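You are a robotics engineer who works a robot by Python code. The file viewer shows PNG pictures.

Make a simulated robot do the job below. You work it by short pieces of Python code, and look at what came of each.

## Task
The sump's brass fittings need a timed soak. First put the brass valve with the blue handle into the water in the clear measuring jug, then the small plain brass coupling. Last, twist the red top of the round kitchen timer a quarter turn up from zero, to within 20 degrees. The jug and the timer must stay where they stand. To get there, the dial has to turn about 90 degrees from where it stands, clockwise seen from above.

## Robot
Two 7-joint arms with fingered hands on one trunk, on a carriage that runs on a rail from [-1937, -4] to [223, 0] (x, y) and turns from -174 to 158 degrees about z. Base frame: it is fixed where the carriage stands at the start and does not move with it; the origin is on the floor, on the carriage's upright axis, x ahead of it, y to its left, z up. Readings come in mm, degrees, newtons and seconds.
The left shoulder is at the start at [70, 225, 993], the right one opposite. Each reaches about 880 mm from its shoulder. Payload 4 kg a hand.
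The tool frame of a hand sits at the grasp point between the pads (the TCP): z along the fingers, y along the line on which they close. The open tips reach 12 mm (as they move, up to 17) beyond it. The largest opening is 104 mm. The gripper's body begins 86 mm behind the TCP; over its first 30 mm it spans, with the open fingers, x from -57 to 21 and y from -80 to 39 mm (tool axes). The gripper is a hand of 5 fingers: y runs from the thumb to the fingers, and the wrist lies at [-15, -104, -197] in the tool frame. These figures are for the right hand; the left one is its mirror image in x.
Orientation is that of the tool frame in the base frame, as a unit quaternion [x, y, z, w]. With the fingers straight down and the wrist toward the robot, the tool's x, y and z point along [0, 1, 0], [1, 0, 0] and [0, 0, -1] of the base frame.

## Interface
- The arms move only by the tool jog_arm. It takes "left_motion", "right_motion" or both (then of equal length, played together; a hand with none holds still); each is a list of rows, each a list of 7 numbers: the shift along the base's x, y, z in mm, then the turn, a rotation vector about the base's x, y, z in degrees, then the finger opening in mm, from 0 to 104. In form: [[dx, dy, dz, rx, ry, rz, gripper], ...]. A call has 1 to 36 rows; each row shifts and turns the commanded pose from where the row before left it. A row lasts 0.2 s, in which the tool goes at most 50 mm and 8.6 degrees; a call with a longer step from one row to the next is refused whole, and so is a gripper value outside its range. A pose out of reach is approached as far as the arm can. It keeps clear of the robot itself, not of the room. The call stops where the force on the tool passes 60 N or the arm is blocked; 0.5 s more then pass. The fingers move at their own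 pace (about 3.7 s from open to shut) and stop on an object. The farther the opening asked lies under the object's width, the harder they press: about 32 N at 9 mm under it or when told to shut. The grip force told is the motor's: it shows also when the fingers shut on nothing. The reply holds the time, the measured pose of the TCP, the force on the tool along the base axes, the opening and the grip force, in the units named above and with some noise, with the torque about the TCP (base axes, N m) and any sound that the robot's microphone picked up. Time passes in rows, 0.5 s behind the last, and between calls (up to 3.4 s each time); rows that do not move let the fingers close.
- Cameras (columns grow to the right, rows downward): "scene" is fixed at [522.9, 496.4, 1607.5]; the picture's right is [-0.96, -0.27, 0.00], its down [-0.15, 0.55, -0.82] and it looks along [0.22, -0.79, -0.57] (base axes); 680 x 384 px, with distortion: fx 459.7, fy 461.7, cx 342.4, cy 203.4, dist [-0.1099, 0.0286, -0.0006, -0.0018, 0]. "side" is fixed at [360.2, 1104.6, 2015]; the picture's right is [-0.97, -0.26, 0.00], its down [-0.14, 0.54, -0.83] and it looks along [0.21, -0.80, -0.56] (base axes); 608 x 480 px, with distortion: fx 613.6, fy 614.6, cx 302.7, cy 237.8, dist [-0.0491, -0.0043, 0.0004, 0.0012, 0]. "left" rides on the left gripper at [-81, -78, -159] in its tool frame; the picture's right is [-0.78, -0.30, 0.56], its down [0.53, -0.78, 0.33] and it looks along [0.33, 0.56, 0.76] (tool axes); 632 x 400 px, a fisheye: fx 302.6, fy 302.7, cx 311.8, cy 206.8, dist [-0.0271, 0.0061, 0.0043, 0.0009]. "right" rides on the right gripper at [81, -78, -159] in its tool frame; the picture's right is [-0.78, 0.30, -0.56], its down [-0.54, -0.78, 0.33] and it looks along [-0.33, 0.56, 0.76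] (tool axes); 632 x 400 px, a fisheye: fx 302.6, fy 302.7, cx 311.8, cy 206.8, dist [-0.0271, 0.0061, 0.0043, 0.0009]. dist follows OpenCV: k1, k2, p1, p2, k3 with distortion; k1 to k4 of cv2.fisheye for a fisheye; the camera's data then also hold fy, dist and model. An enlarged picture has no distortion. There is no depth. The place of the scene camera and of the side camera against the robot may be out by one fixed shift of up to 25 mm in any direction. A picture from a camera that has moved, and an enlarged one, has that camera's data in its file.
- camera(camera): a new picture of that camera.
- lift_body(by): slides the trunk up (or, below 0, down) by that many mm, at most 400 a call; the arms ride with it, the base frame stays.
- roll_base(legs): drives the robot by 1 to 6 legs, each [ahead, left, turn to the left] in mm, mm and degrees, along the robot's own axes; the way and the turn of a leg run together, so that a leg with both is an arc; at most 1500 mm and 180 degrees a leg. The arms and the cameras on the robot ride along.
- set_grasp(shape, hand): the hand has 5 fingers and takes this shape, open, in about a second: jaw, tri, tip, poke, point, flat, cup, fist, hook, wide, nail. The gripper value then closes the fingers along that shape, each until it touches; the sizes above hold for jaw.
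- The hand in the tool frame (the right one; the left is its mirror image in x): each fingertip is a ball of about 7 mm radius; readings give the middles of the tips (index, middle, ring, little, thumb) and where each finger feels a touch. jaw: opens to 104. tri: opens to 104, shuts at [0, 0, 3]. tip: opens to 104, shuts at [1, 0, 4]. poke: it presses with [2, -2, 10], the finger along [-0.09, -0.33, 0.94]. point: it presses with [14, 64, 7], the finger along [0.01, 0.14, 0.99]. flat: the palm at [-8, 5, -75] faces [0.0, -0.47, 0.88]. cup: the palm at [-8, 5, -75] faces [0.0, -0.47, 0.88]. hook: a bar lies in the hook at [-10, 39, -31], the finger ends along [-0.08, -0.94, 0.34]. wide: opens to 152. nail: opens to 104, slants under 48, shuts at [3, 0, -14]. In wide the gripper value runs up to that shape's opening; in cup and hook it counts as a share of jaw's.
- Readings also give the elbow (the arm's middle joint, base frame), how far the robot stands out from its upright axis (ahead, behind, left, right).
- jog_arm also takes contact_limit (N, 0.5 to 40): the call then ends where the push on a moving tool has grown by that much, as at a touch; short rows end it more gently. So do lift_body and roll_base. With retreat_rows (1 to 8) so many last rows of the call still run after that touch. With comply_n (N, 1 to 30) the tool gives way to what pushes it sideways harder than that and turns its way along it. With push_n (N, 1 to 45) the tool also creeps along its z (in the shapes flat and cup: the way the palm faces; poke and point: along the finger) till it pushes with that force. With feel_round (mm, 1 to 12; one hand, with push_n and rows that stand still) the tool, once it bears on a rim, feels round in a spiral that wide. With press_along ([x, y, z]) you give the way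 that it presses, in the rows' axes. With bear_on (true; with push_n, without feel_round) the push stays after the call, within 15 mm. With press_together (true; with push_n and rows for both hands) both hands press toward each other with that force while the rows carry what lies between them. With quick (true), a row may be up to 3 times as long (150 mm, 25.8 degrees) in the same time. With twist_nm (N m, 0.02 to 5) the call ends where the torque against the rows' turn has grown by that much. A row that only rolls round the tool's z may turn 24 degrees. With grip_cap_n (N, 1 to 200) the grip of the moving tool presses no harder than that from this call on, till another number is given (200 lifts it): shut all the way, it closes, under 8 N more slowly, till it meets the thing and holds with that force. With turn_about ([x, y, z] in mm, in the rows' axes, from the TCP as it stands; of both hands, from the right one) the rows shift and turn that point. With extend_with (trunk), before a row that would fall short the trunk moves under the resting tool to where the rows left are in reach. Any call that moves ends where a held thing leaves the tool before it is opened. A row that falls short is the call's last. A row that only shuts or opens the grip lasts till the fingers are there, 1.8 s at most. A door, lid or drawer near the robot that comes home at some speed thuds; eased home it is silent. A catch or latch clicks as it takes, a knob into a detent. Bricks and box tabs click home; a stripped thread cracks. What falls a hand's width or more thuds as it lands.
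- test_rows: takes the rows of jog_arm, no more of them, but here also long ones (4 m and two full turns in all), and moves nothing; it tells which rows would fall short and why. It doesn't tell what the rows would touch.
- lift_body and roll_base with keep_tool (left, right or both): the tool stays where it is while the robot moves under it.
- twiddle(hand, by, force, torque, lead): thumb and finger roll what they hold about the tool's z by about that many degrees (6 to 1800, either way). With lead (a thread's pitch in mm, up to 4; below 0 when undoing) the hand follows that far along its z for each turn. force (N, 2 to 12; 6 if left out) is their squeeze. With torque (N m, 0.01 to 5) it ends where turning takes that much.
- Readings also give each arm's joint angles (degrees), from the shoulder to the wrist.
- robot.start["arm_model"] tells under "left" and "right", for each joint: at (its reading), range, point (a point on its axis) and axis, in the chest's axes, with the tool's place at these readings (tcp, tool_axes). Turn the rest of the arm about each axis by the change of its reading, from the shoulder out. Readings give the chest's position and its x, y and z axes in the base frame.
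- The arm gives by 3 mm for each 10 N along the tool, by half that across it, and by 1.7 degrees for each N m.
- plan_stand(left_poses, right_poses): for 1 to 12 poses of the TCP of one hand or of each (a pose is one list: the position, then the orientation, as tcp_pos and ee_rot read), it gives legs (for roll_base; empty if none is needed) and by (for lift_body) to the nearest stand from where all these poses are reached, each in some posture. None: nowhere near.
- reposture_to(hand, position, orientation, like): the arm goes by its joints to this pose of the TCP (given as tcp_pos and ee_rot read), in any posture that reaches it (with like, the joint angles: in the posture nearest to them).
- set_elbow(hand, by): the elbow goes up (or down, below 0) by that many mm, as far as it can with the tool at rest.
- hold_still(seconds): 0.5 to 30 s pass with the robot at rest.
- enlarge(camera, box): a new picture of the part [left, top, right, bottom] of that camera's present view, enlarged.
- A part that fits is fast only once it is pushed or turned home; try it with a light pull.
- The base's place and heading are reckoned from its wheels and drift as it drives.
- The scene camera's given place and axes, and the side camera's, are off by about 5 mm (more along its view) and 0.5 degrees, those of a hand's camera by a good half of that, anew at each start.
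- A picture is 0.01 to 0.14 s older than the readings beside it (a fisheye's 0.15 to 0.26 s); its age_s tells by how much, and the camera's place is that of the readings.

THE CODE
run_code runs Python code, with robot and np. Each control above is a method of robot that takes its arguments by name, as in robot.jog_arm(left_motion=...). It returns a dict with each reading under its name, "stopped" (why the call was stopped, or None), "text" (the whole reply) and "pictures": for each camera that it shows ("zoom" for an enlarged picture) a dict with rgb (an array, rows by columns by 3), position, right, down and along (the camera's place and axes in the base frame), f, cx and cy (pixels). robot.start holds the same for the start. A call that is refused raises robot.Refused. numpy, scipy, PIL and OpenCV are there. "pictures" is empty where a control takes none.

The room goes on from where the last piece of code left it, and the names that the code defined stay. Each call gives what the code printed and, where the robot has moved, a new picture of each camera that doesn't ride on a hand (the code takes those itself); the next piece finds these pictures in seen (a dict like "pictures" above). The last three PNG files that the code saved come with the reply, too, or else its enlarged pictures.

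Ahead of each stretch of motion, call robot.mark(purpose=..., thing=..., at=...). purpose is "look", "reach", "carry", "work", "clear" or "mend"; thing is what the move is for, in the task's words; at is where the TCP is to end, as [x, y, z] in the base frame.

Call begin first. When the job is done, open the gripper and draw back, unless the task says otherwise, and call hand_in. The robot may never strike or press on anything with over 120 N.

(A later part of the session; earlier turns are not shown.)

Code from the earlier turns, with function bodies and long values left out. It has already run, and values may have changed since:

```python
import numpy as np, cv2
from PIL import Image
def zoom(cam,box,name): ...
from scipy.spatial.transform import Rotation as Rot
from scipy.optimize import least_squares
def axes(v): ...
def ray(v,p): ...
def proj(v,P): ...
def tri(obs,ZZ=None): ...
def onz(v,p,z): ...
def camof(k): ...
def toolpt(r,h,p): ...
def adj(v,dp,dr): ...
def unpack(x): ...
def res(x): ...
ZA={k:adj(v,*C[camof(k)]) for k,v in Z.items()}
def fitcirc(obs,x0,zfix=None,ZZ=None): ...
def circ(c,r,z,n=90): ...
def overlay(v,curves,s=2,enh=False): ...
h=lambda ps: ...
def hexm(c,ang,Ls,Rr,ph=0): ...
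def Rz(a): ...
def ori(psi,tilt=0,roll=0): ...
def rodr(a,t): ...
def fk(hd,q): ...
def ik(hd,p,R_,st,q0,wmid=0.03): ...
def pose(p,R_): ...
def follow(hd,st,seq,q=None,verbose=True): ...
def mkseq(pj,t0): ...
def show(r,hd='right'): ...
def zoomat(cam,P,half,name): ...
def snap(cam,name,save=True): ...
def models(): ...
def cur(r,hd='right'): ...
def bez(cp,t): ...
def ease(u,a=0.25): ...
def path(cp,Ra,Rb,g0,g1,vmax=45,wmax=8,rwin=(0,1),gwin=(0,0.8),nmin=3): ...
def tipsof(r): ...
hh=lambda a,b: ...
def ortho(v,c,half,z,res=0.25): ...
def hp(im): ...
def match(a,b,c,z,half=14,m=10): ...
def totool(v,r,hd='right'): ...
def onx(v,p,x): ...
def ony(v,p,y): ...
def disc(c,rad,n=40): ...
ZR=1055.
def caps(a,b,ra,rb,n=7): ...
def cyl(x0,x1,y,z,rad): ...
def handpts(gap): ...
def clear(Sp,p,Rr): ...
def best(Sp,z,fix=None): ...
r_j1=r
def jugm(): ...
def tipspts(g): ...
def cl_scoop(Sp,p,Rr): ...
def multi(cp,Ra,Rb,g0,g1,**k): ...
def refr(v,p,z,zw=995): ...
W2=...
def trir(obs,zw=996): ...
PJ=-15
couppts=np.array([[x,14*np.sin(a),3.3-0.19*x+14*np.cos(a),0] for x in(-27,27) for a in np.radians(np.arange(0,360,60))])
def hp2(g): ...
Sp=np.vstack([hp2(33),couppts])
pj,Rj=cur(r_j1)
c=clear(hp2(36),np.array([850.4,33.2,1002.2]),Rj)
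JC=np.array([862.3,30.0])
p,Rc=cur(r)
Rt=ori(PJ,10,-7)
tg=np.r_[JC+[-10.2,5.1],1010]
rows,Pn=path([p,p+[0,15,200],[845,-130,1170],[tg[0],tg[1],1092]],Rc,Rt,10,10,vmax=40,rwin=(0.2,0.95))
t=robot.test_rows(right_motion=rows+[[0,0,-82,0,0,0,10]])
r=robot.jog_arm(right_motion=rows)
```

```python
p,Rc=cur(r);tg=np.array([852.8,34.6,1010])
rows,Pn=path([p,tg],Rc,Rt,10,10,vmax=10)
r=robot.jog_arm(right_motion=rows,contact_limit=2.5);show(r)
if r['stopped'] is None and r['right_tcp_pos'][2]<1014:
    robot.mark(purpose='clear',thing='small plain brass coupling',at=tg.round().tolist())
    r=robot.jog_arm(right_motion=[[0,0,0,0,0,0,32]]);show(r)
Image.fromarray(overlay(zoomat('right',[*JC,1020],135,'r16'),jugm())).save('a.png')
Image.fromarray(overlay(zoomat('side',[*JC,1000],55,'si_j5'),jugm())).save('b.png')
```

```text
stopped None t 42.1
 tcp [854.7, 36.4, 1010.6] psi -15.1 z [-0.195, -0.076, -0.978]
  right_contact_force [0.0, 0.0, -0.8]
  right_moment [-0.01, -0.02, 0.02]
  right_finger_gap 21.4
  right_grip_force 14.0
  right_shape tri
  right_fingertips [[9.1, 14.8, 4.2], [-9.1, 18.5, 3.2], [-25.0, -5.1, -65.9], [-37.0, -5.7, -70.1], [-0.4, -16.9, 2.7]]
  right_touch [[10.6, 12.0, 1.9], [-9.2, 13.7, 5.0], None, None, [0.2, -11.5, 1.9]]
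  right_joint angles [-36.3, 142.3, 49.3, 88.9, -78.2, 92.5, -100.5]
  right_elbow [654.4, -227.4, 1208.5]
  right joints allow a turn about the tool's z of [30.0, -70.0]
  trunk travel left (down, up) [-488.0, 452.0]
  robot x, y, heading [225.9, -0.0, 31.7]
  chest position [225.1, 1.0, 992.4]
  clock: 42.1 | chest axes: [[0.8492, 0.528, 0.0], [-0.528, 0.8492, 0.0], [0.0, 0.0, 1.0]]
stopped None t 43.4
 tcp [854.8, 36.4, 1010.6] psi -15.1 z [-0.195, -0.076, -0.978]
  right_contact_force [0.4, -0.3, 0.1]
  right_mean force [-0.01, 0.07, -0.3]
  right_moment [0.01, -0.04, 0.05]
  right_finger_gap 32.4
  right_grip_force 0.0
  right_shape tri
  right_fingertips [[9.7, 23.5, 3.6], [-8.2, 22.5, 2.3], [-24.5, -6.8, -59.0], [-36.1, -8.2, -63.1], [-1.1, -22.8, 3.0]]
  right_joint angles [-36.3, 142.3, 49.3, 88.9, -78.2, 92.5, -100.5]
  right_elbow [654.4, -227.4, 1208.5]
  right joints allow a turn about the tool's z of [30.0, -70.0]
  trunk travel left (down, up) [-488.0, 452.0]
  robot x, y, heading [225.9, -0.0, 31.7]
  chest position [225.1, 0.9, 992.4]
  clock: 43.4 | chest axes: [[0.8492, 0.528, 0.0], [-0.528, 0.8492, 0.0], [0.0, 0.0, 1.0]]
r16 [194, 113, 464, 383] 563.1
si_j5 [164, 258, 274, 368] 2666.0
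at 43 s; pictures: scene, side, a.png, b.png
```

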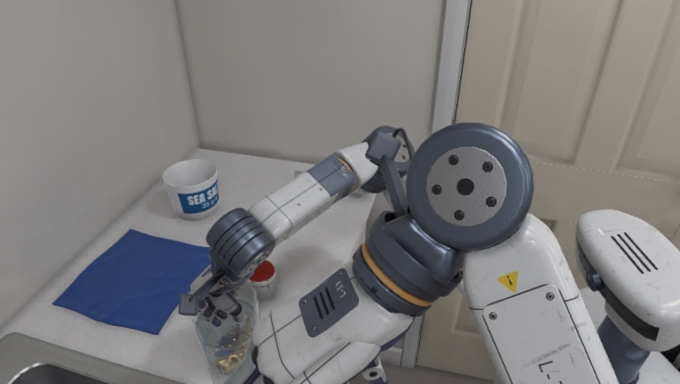

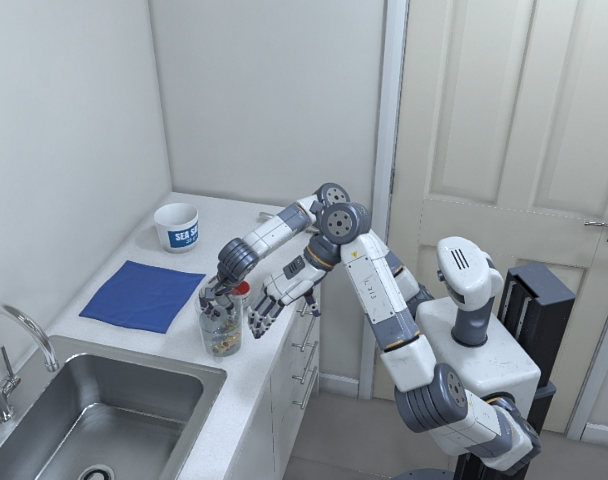

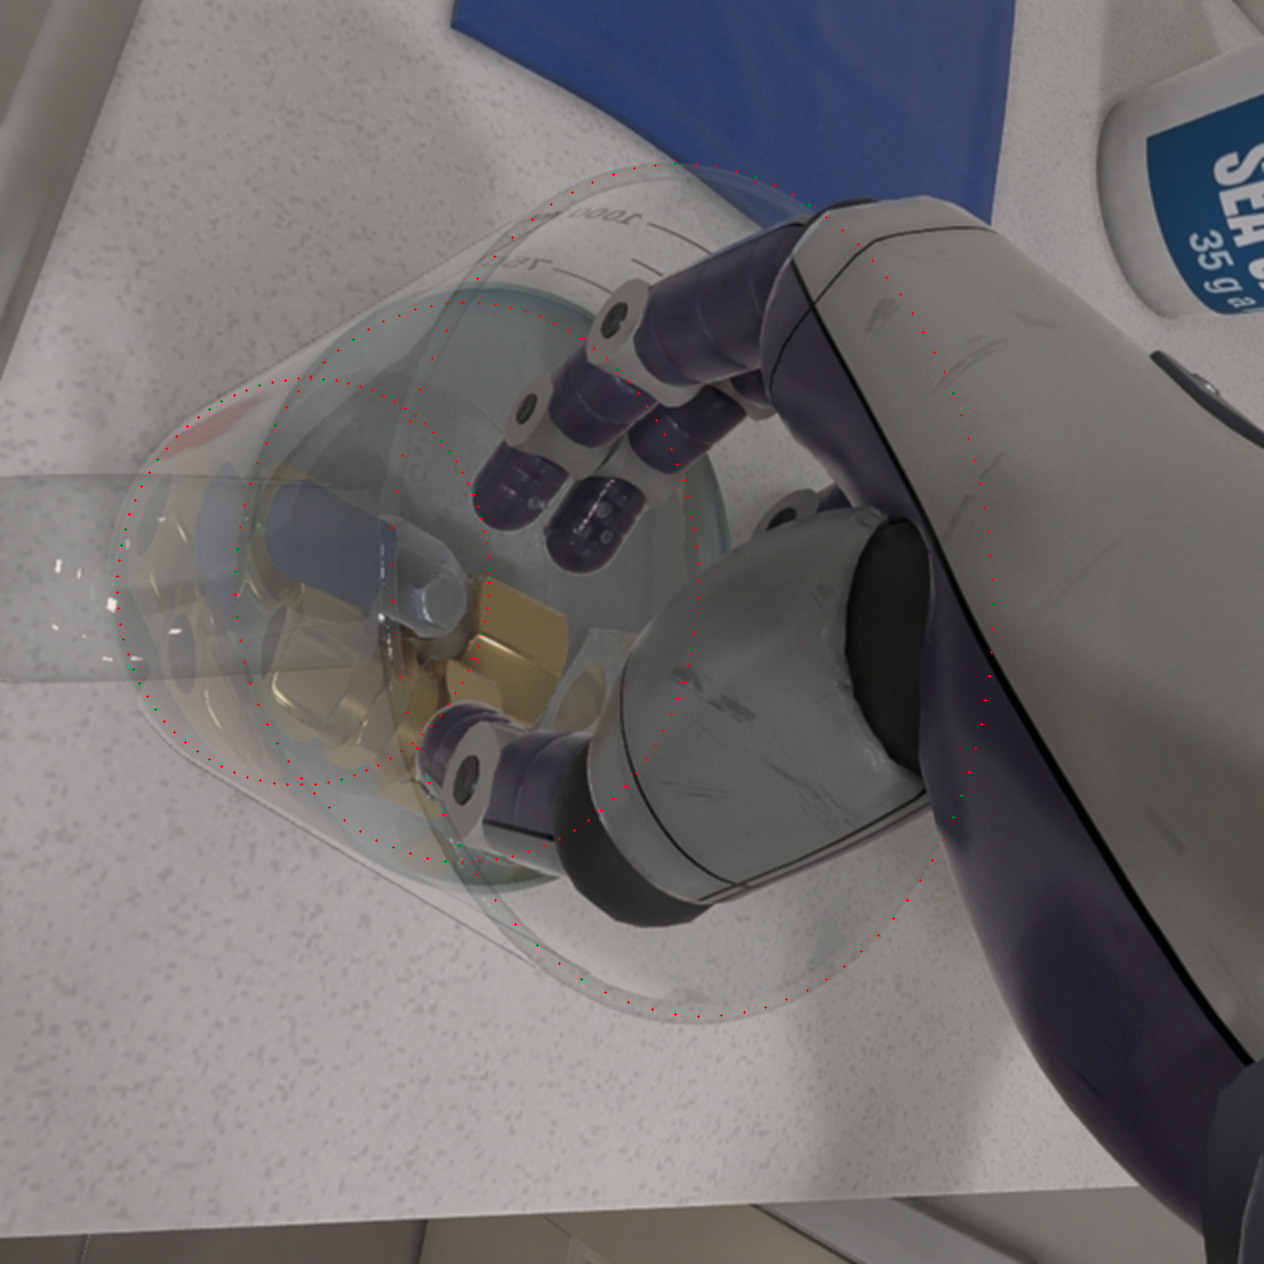

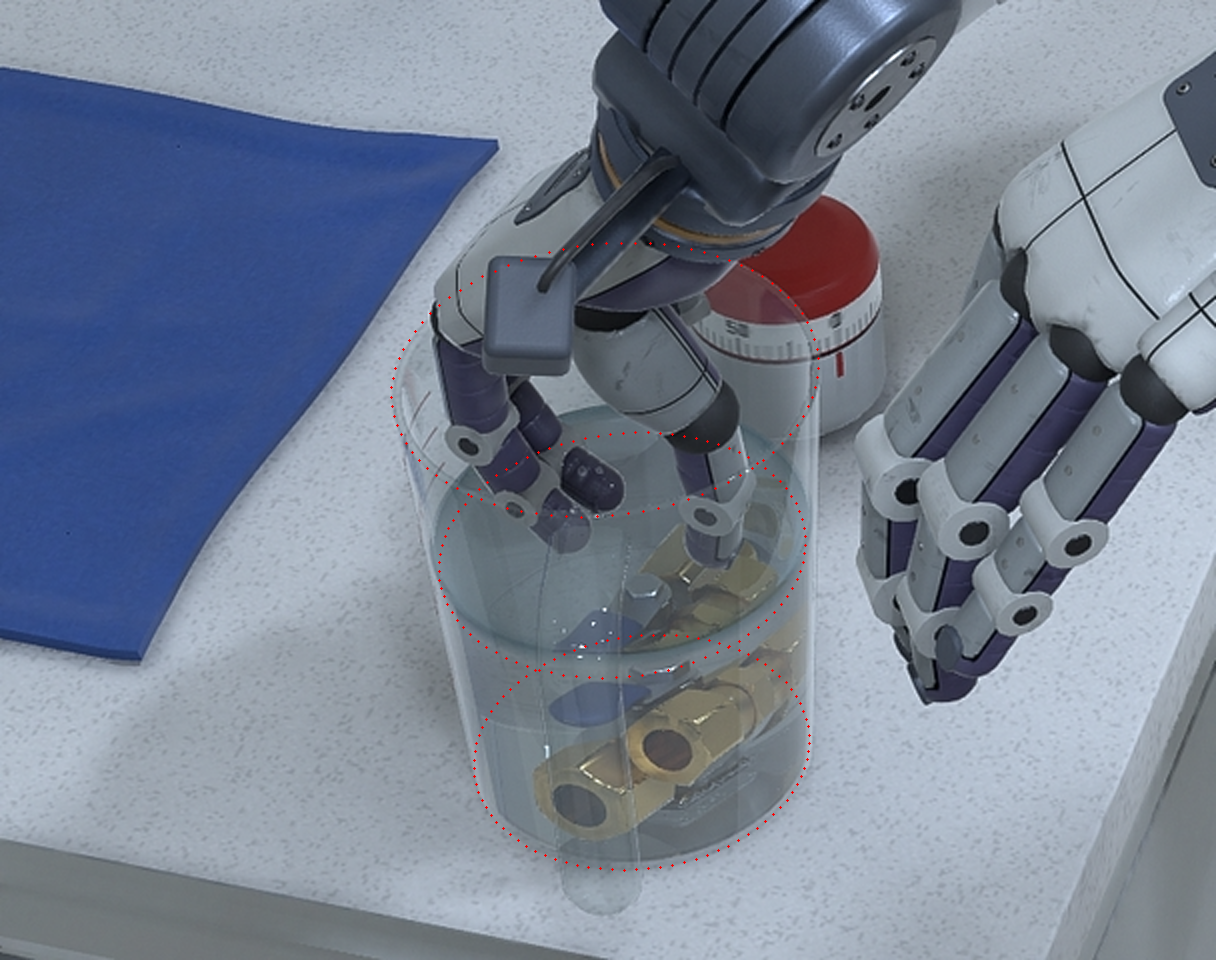

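```python
TC=np.array([877.5,-141.]);PT=30
p,Rc=cur(r);pre=np.r_[TC,1003]
rows,Pn=path([p,p+[-1,0,80],p+[0,0,140],[865,-60,1135],pre+[0,0,100],pre],Rc,ori(PT),32,80,vmax=27,rwin=(0.25,0.95),gwin=(0.28,0.9))
Rr=Rc
for w,q in zip(rows,Pn[1:]):
    Rr=Rot.from_rotvec(w[3:6],degrees=True)*Rr;Sp=hp2(w[6]);c=clear(Sp,q,Rr);Pw=Rr.apply(Sp[:,:3])+q
    rimpts=np.vstack([circ(JC,59,ZR),[[879.5,-39,1055],[872,-35,1055],[886,-32,1055]]])
    print(q,round((np.linalg.norm(Pw[:,None]-rimpts[None],axis=2).min(1)-Sp[:,3]).min(),1),w[6])
print(robot.test_rows(right_motion=rows+[[0,0,-46,0,0,0,80],[0,0,0,0,0,-100,80],[0,0,100,0,0,0,80]])['text'])
```

```text
[ 854.76   36.4  1013.62] 8.8 32.0
[ 854.67   36.37 1022.7 ] 6.7 32.0
[ 854.57   36.08 1037.82] 8.5 32.0
[ 854.63   34.47 1058.92] 20.1 32.0
[ 855.25   28.64 1083.7 ] 33.8 33.093
[ 856.88   14.91 1105.12] 42.7 37.647
[ 859.61   -7.21 1117.4 ] 48.3 42.201
[ 862.79  -32.5  1119.75] 49.4 46.755
[ 866.01  -57.52 1115.1 ] 48.8 51.309
[ 869.1   -81.03 1105.27] 50.0 55.863
[ 871.95 -102.12 1090.92] 55.0 60.417
[ 874.39 -119.62 1072.32] 62.6 64.972
[ 876.19 -132.16 1050.24] 68.3 69.526
[ 877.1  -138.36 1030.04] 68.5 74.08
[ 877.42 -140.5  1015.09] 68.4 78.634
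[ 877.5  -140.97 1006.02] 68.4 80.0
[ 877.5 -141.  1003. ] 68.4 80.0
every row is in reach
right fingertips at the last pose, as now bent (base frame): [[893.0, -160.0, 1052.0], [877.0, -166.0, 1053.0], [850.0, -144.0, 1115.0], [840.0, -146.0, 1119.0], [868.0, -120.0, 1053.0]]
at 43 s; pictures: scene, side
```

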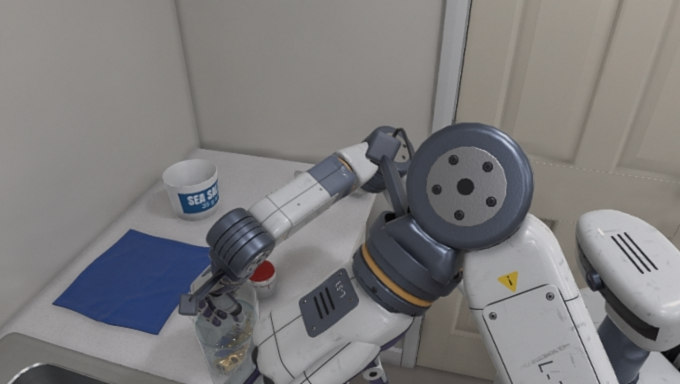

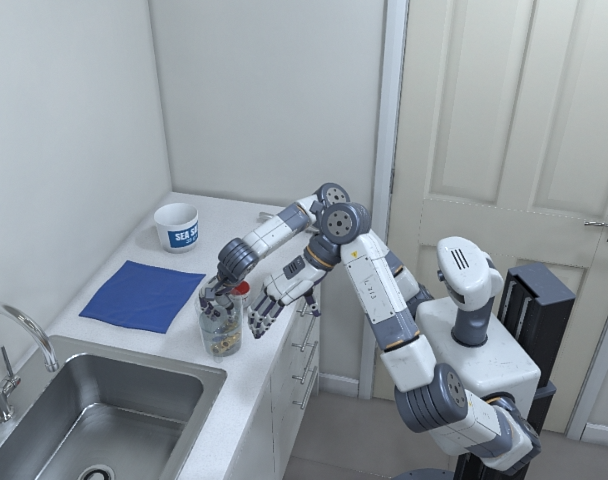

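```python
robot.mark(purpose='reach',thing='red top of the round kitchen timer',at=[877.5,-141,957])
r=robot.jog_arm(right_motion=rows);show(r);r_t0=r
def timm(): return [circ(TC,31.3,943.5),circ(TC,31.3,958.5),circ(TC,31,910)]
Image.fromarray(overlay(zoomat('right',[*TC,955],85,'r17'),timm()+[tipsof(r)])).save('a.png')
Image.fromarray(overlay(zoomat('side',[870,-70,970],55,'si_t0'),timm()+jugm()+[tipsof(r)])).save('b.png')
```

```text
stopped None t 47.2
 tcp [875.3, -139.9, 1002.2] psi 30.2 z [-0.002, 0.004, -1.0]
  right_contact_force [0.1, 0.4, 0.1]
  right_moment [0.0, -0.01, -0.02]
  right_finger_gap 78.8
  right_grip_force 0.2
  right_shape tri
  right_fingertips [[9.0, 47.2, 4.3], [-8.6, 47.8, 3.0], [-25.0, -7.0, -55.5], [-35.9, -8.3, -62.3], [-0.8, -47.7, 3.4]]
  right_joint angles [-19.0, 98.3, 49.1, 102.3, -87.8, 82.3, -159.6]
  right_elbow [605.1, -419.0, 1049.4]
  right joints allow a turn about the tool's z of [140.0, -10.0]
  trunk travel left (down, up) [-488.0, 452.0]
  robot x, y, heading [225.9, -0.0, 31.7]
  chest position [225.1, 0.9, 992.4]
  clock: 47.2 | chest axes: [[0.8492, 0.528, 0.0], [-0.528, 0.8492, 0.0], [0.0, 0.0, 1.0]]
r17 [192, 188, 362, 358] 966.2
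si_t0 [176, 243, 286, 353] 2670.1
at 47 s; pictures: scene, side, a.png, b.png
```

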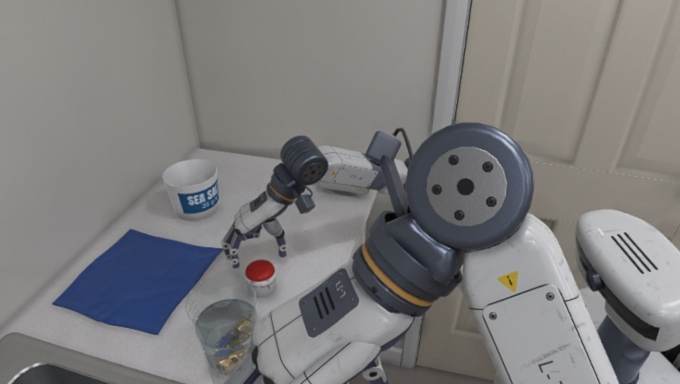

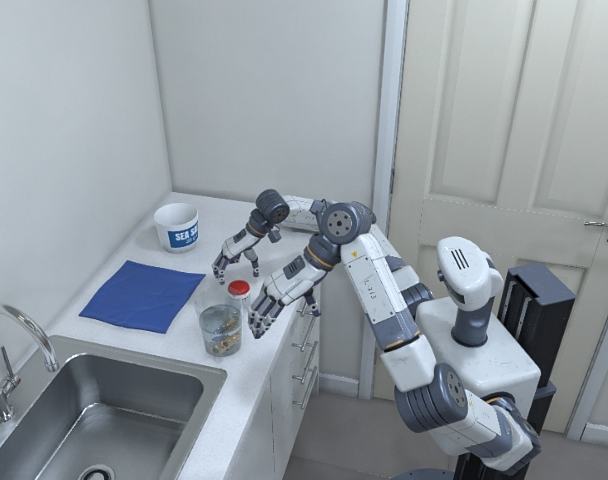

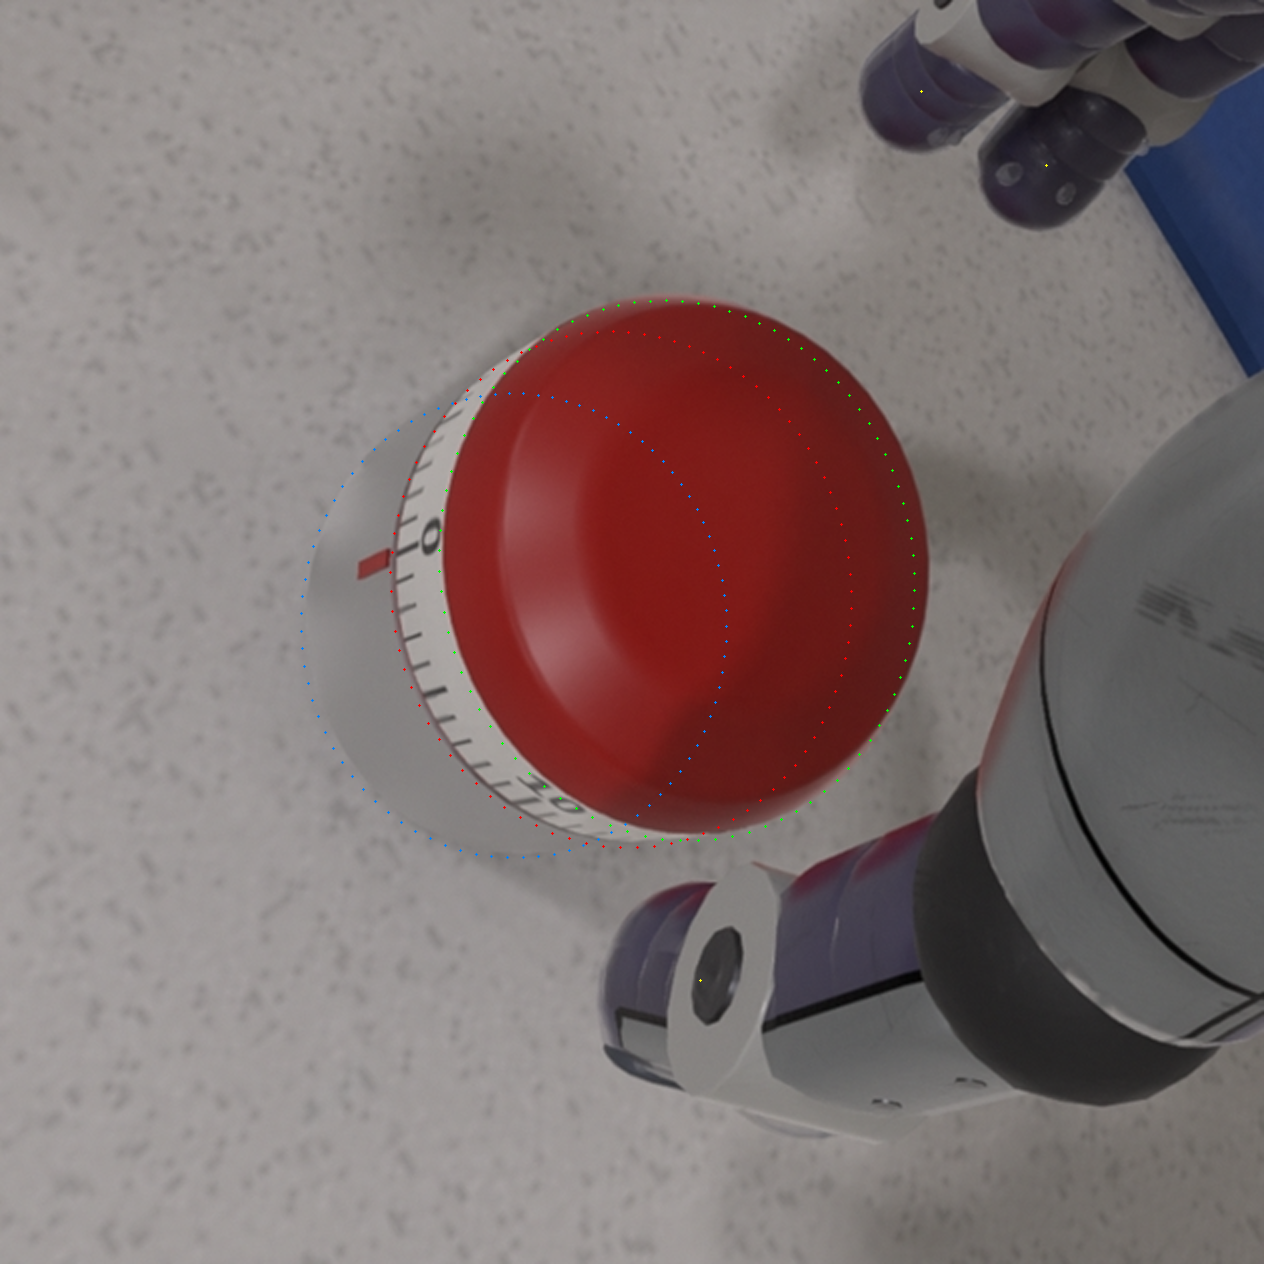

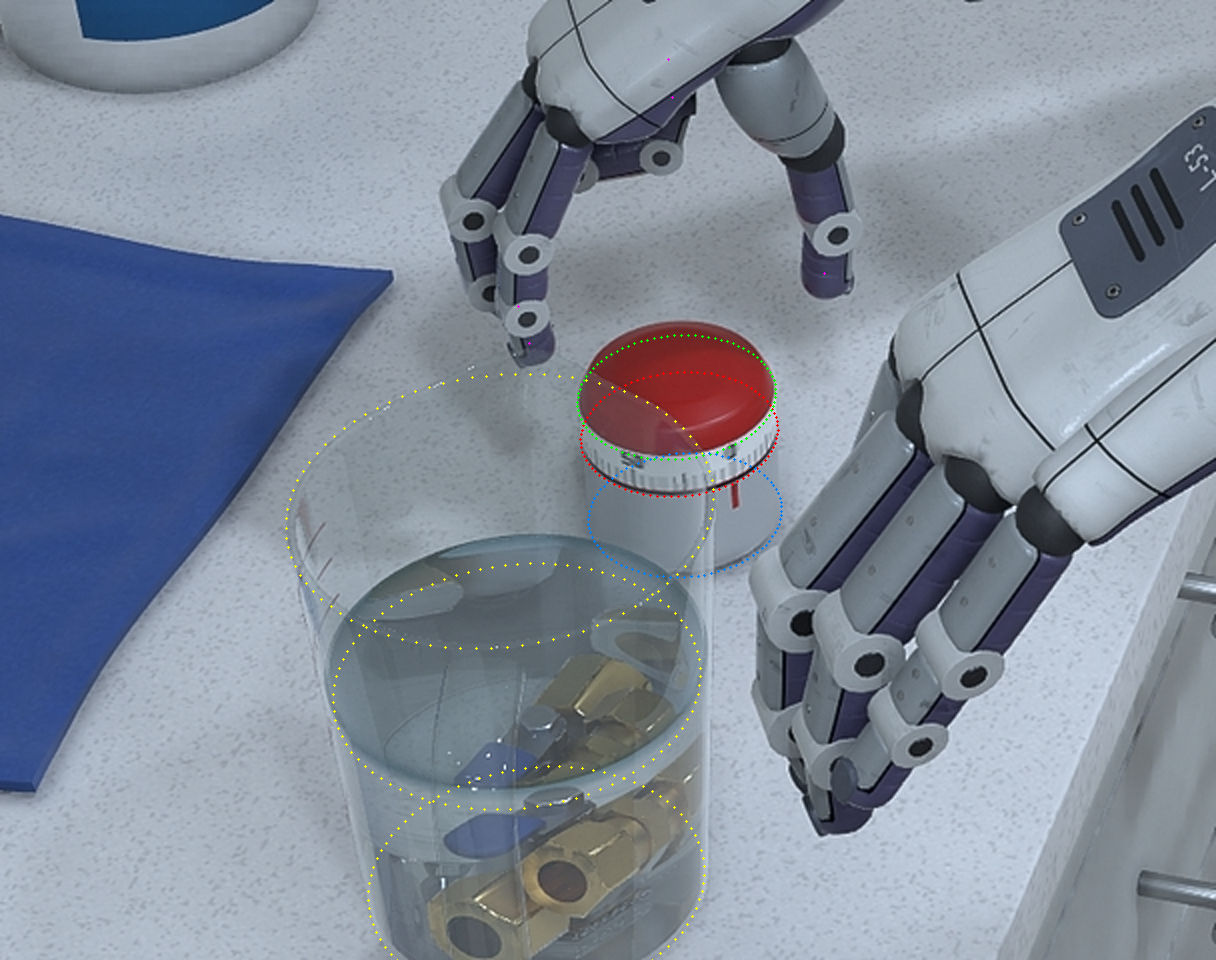

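```python
TC=np.array([878,-140.8])
def ang_on(v,px,z):
    P=onz(v,px,z);return np.degrees(np.arctan2(P[1]-TC[1],P[0]-TC[0])),np.linalg.norm(P[:2]-TC)
print('mark azimuth',ang_on(ZA['r17'],hh(390,557),943))
p,Rc=cur(r)
rows,Pn=path([p,[877.6,-141,959]],Rc,ori(PT),80,75,vmax=14)
rows+=[[0,0,0,0,0,0,75],[0,0,0,0,0,0,48],[0,0,0,0,0,0,48],[0,0,0,0,0,0,48]]
r=robot.jog_arm(right_motion=rows,grip_cap_n=22);show(r);r_t1=r
Image.fromarray(overlay(zoomat('right',[*TC,955],95,'r18'),timm()+[tipsof(r)])).save('a.png')
Image.fromarray(overlay(zoomat('scene',[*TC,960],35,'sc_t1'),timm()+[tipsof(r)])).save('b.png')
```

```text
mark azimuth (np.float64(143.2097671223505), np.float64(31.523746731611507))
stopped None t 50.0
 tcp [877.5, -141.4, 960.1] psi 30.0 z [-0.002, 0.004, -1.0]
  right_contact_force [0.4, 0.4, 0.4]
  right_mean force [0.02, -0.12, -0.06]
  right_moment [0.0, -0.05, 0.0]
  right_finger_gap 51.3
  right_grip_force 14.4
  right_shape tri
  right_fingertips [[8.5, 34.6, 3.9], [-8.9, 34.5, 4.5], [-24.1, -5.3, -63.0], [-35.9, -7.8, -68.9], [0.0, -34.8, 3.8]]
  right_touch [[8.0, 30.2, 3.7], [-8.2, 30.9, 3.5], None, None, [-0.6, -30.1, 3.1]]
  right_joint angles [-20.1, 93.9, 46.3, 106.1, -91.8, 79.4, -158.9]
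  right_elbow [601.7, -429.1, 1024.1]
  right joints allow a turn about the tool's z of [170.0, -10.0]
  trunk travel left (down, up) [-488.0, 452.0]
  robot x, y, heading [225.9, -0.0, 31.7]
  chest position [225.1, 1.0, 992.5]
  clock: 50.0 | chest axes: [[0.8492, 0.528, -0.0001], [-0.528, 0.8492, 0.0], [0.0001, 0.0, 1.0]]
r18 [209, 167, 399, 357] 877.6
sc_t1 [224, 228, 294, 298] 2500.8
at 50 s; pictures: scene, side, a.png, b.png
```

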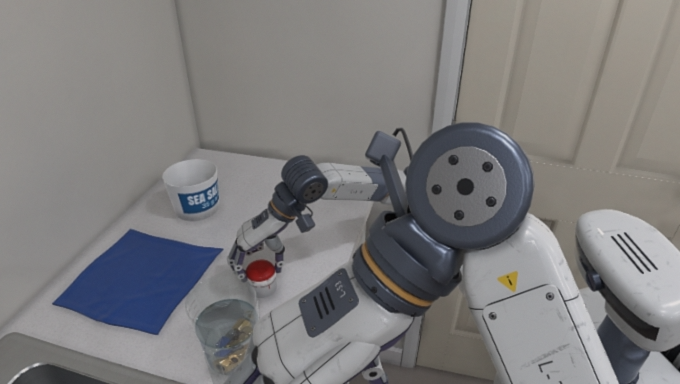

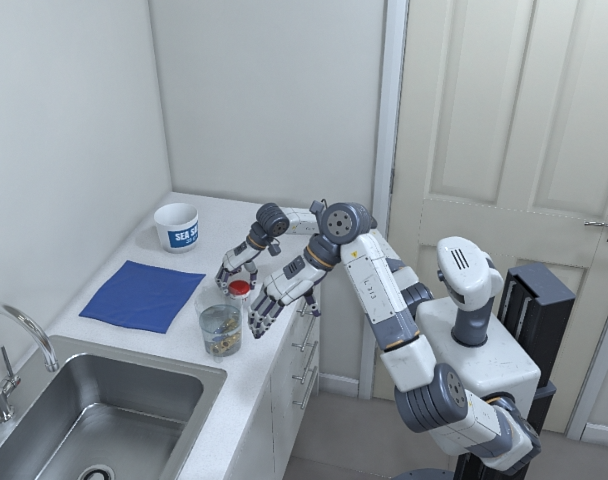

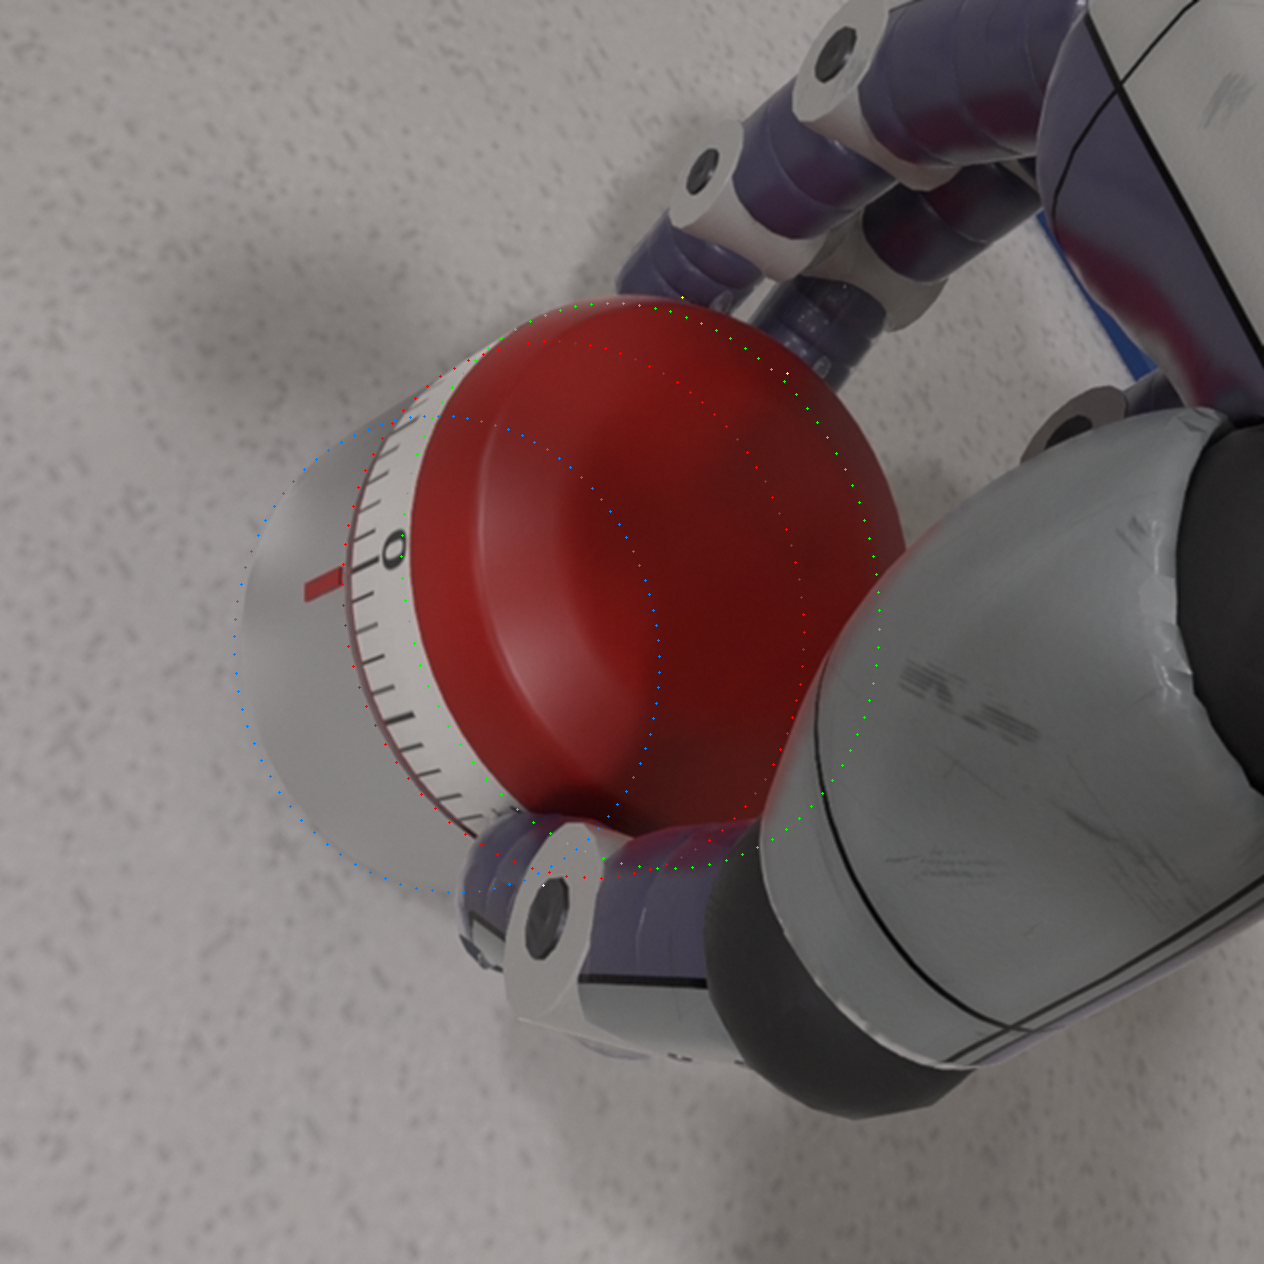

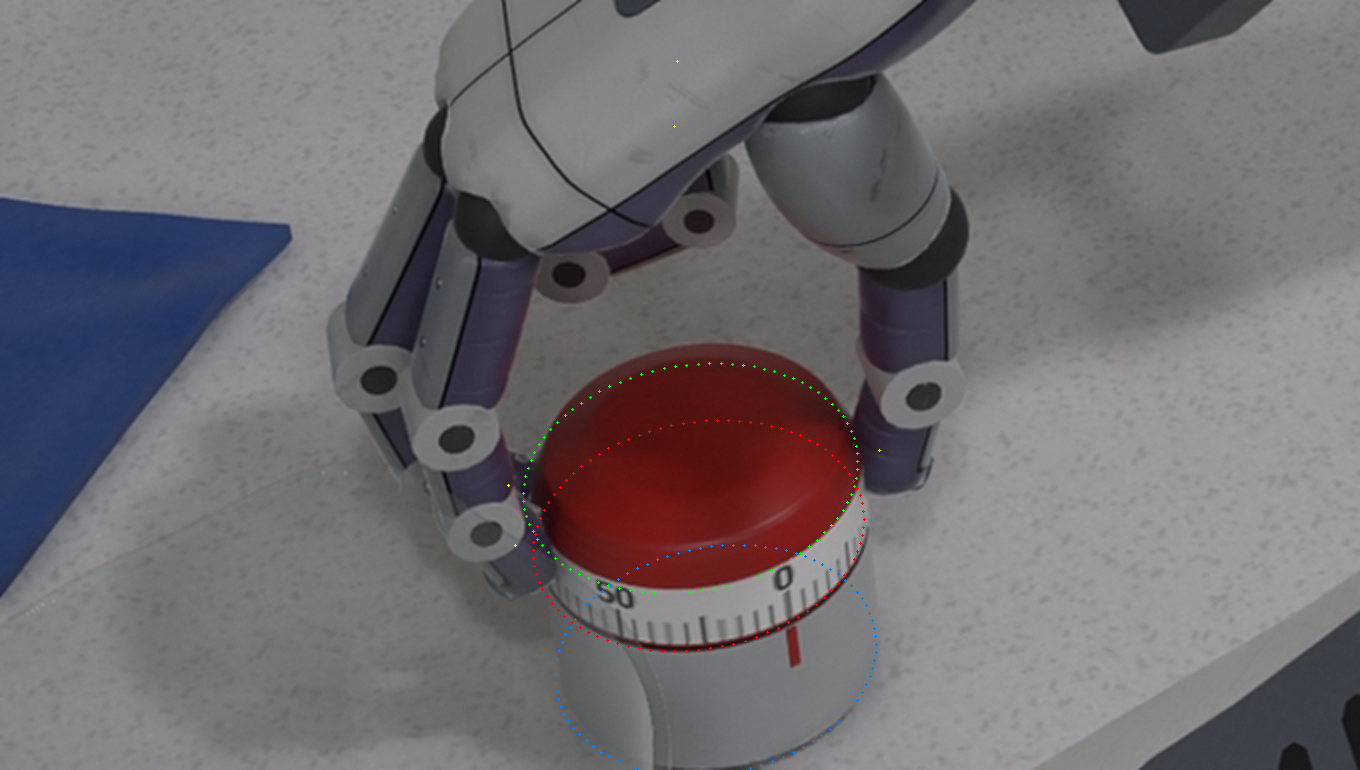

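```python
robot.mark(purpose='work',thing='red top of the round kitchen timer',at=[877.5,-141,958])
rows=[[0,0,0,0,0,0,42]]*3+[[0,0,0,0,0,-a,42] for a in(3,6,7,6)]
r=robot.jog_arm(right_motion=rows,push_n=7);show(r);r_t2=r
Image.fromarray(overlay(zoomat('right',[*TC,955],95,'r19'),timm())).save('a.png')
Image.fromarray(overlay(zoomat('scene',[*TC,960],35,'sc_t2'),timm())).save('b.png')
```

```text
stopped None t 52.3
 tcp [877.9, -141.7, 957.3] psi 8.0 z [0.001, 0.007, -1.0]
  right_contact_force [1.6, -0.8, 5.4]
  right_moment [0.0, -0.03, 0.06]
  right_finger_gap 50.3
  right_grip_force 21.9
  right_shape tri
  right_fingertips [[9.3, 34.2, 3.6], [-8.6, 35.3, 3.2], [-24.6, -4.0, -64.8], [-37.7, -4.2, -69.7], [0.0, -34.8, 3.8]]
  right_touch [[7.7, 30.6, 4.5], [-7.2, 30.4, 3.9], None, None, [-0.5, -29.8, 3.4]]
  right_joint angles [-19.7, 97.6, 43.9, 110.8, -102.1, 84.8, -132.1]
  right_elbow [608.7, -421.0, 1041.9]
  right joints allow a turn about the tool's z of [160.0, -30.0]
  trunk travel left (down, up) [-488.0, 452.0]
  robot x, y, heading [225.9, -0.0, 31.7]
  chest position [224.1, 0.4, 993.1]
  clock: 52.3 | chest axes: [[0.8493, 0.528, 0.0004], [-0.528, 0.8493, -0.0005], [-0.0006, 0.0002, 1.0]]
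r19 [209, 165, 399, 355] 880.3
sc_t2 [224, 228, 294, 298] 2500.8
at 52 s; pictures: scene, side, a.png, b.png
```

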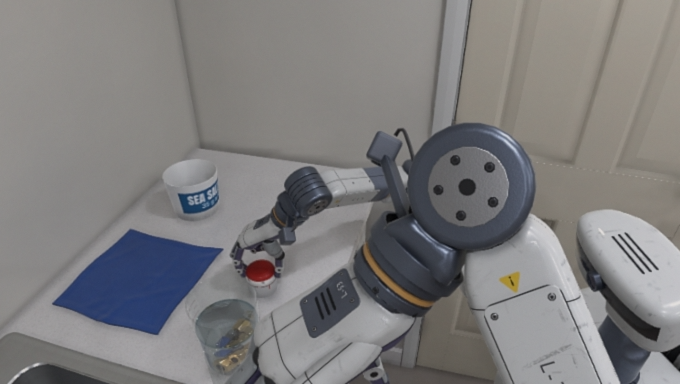

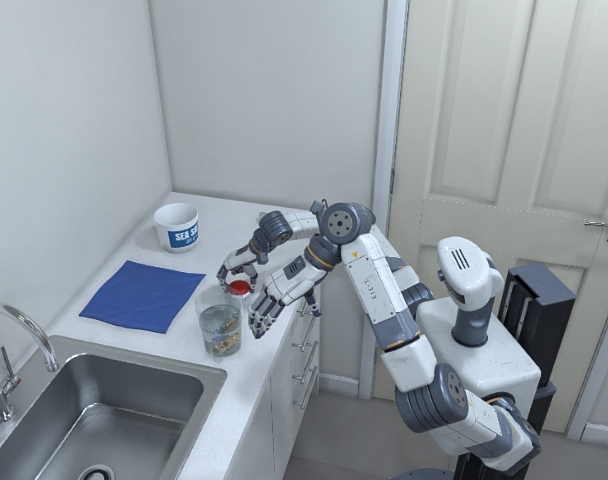

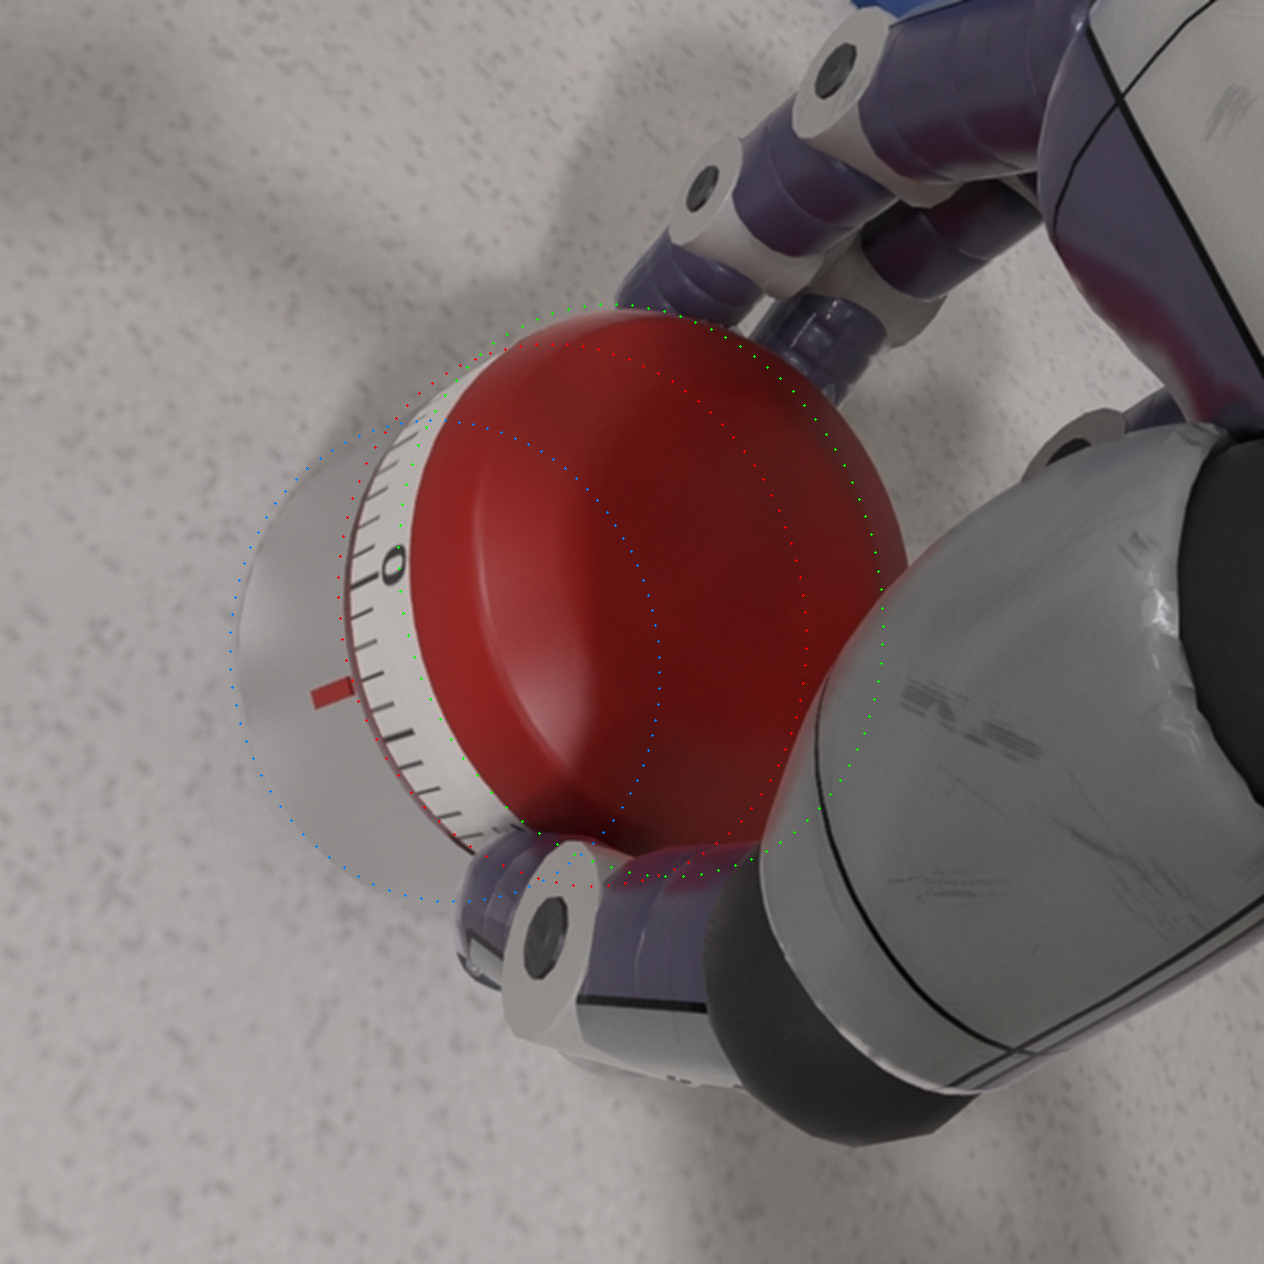

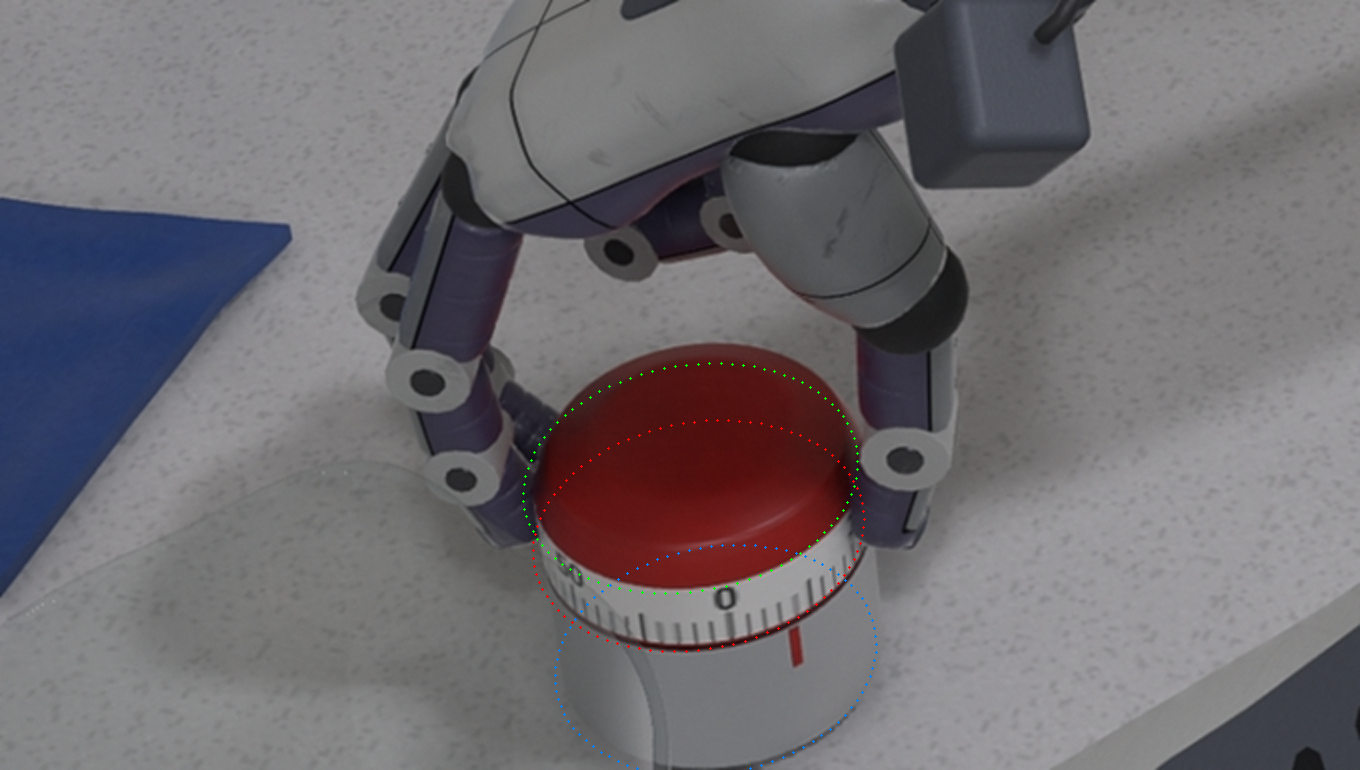

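```python
rows=[[0,0,0,0,0,-a,42] for a in(3,6,7.5,7.5,7.5,7.5,7.5,7.5,7.5,6,3)]
r=robot.jog_arm(right_motion=rows,push_n=8);show(r);r_t3=r
Image.fromarray(overlay(zoomat('right',[*TC,955],110,'r20'),[])).save('a.png')
Image.fromarray(overlay(zoomat('scene',[*TC,960],35,'sc_t3'),timm())).save('b.png')
Image.fromarray(overlay(zoomat('side',[*TC,960],30,'si_t3'),[])).save('c.png')
```

```text
stopped None t 54.9
 tcp [878.0, -141.8, 957.1] psi -62.7 z [0.007, 0.004, -1.0]
  right_contact_force [1.2, 1.3, 7.6]
  right_moment [0.0, -0.01, 0.06]
  right_finger_gap 50.3
  right_grip_force 22.1
  right_shape tri
  right_fingertips [[9.3, 34.2, 3.6], [-9.4, 34.0, 2.6], [-24.6, -4.0, -64.8], [-37.7, -4.2, -69.7], [1.3, -34.4, 2.6]]
  right_touch [[8.1, 29.7, 4.3], [-6.9, 29.9, 2.9], None, None, [-0.2, -30.1, 3.6]]
  right_joint angles [-30.2, 123.6, 38.3, 100.2, -93.3, 107.4, -60.8]
  right_elbow [646.7, -328.4, 1155.6]
  right joints allow a turn about the tool's z of [90.0, -100.0]
  trunk travel left (down, up) [-488.0, 452.0]
  robot x, y, heading [225.9, -0.0, 31.7]
  chest position [223.8, 0.7, 993.2]
  clock: 54.9 | chest axes: [[0.8492, 0.528, 0.0006], [-0.528, 0.8492, -0.001], [-0.001, 0.0005, 1.0]]
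r20 [192, 150, 412, 370] 731.8
sc_t3 [224, 228, 294, 298] 2500.8
si_t3 [207, 254, 267, 314] 4906.2
at 55 s; pictures: scene, side, a.png, b.png, c.png
```

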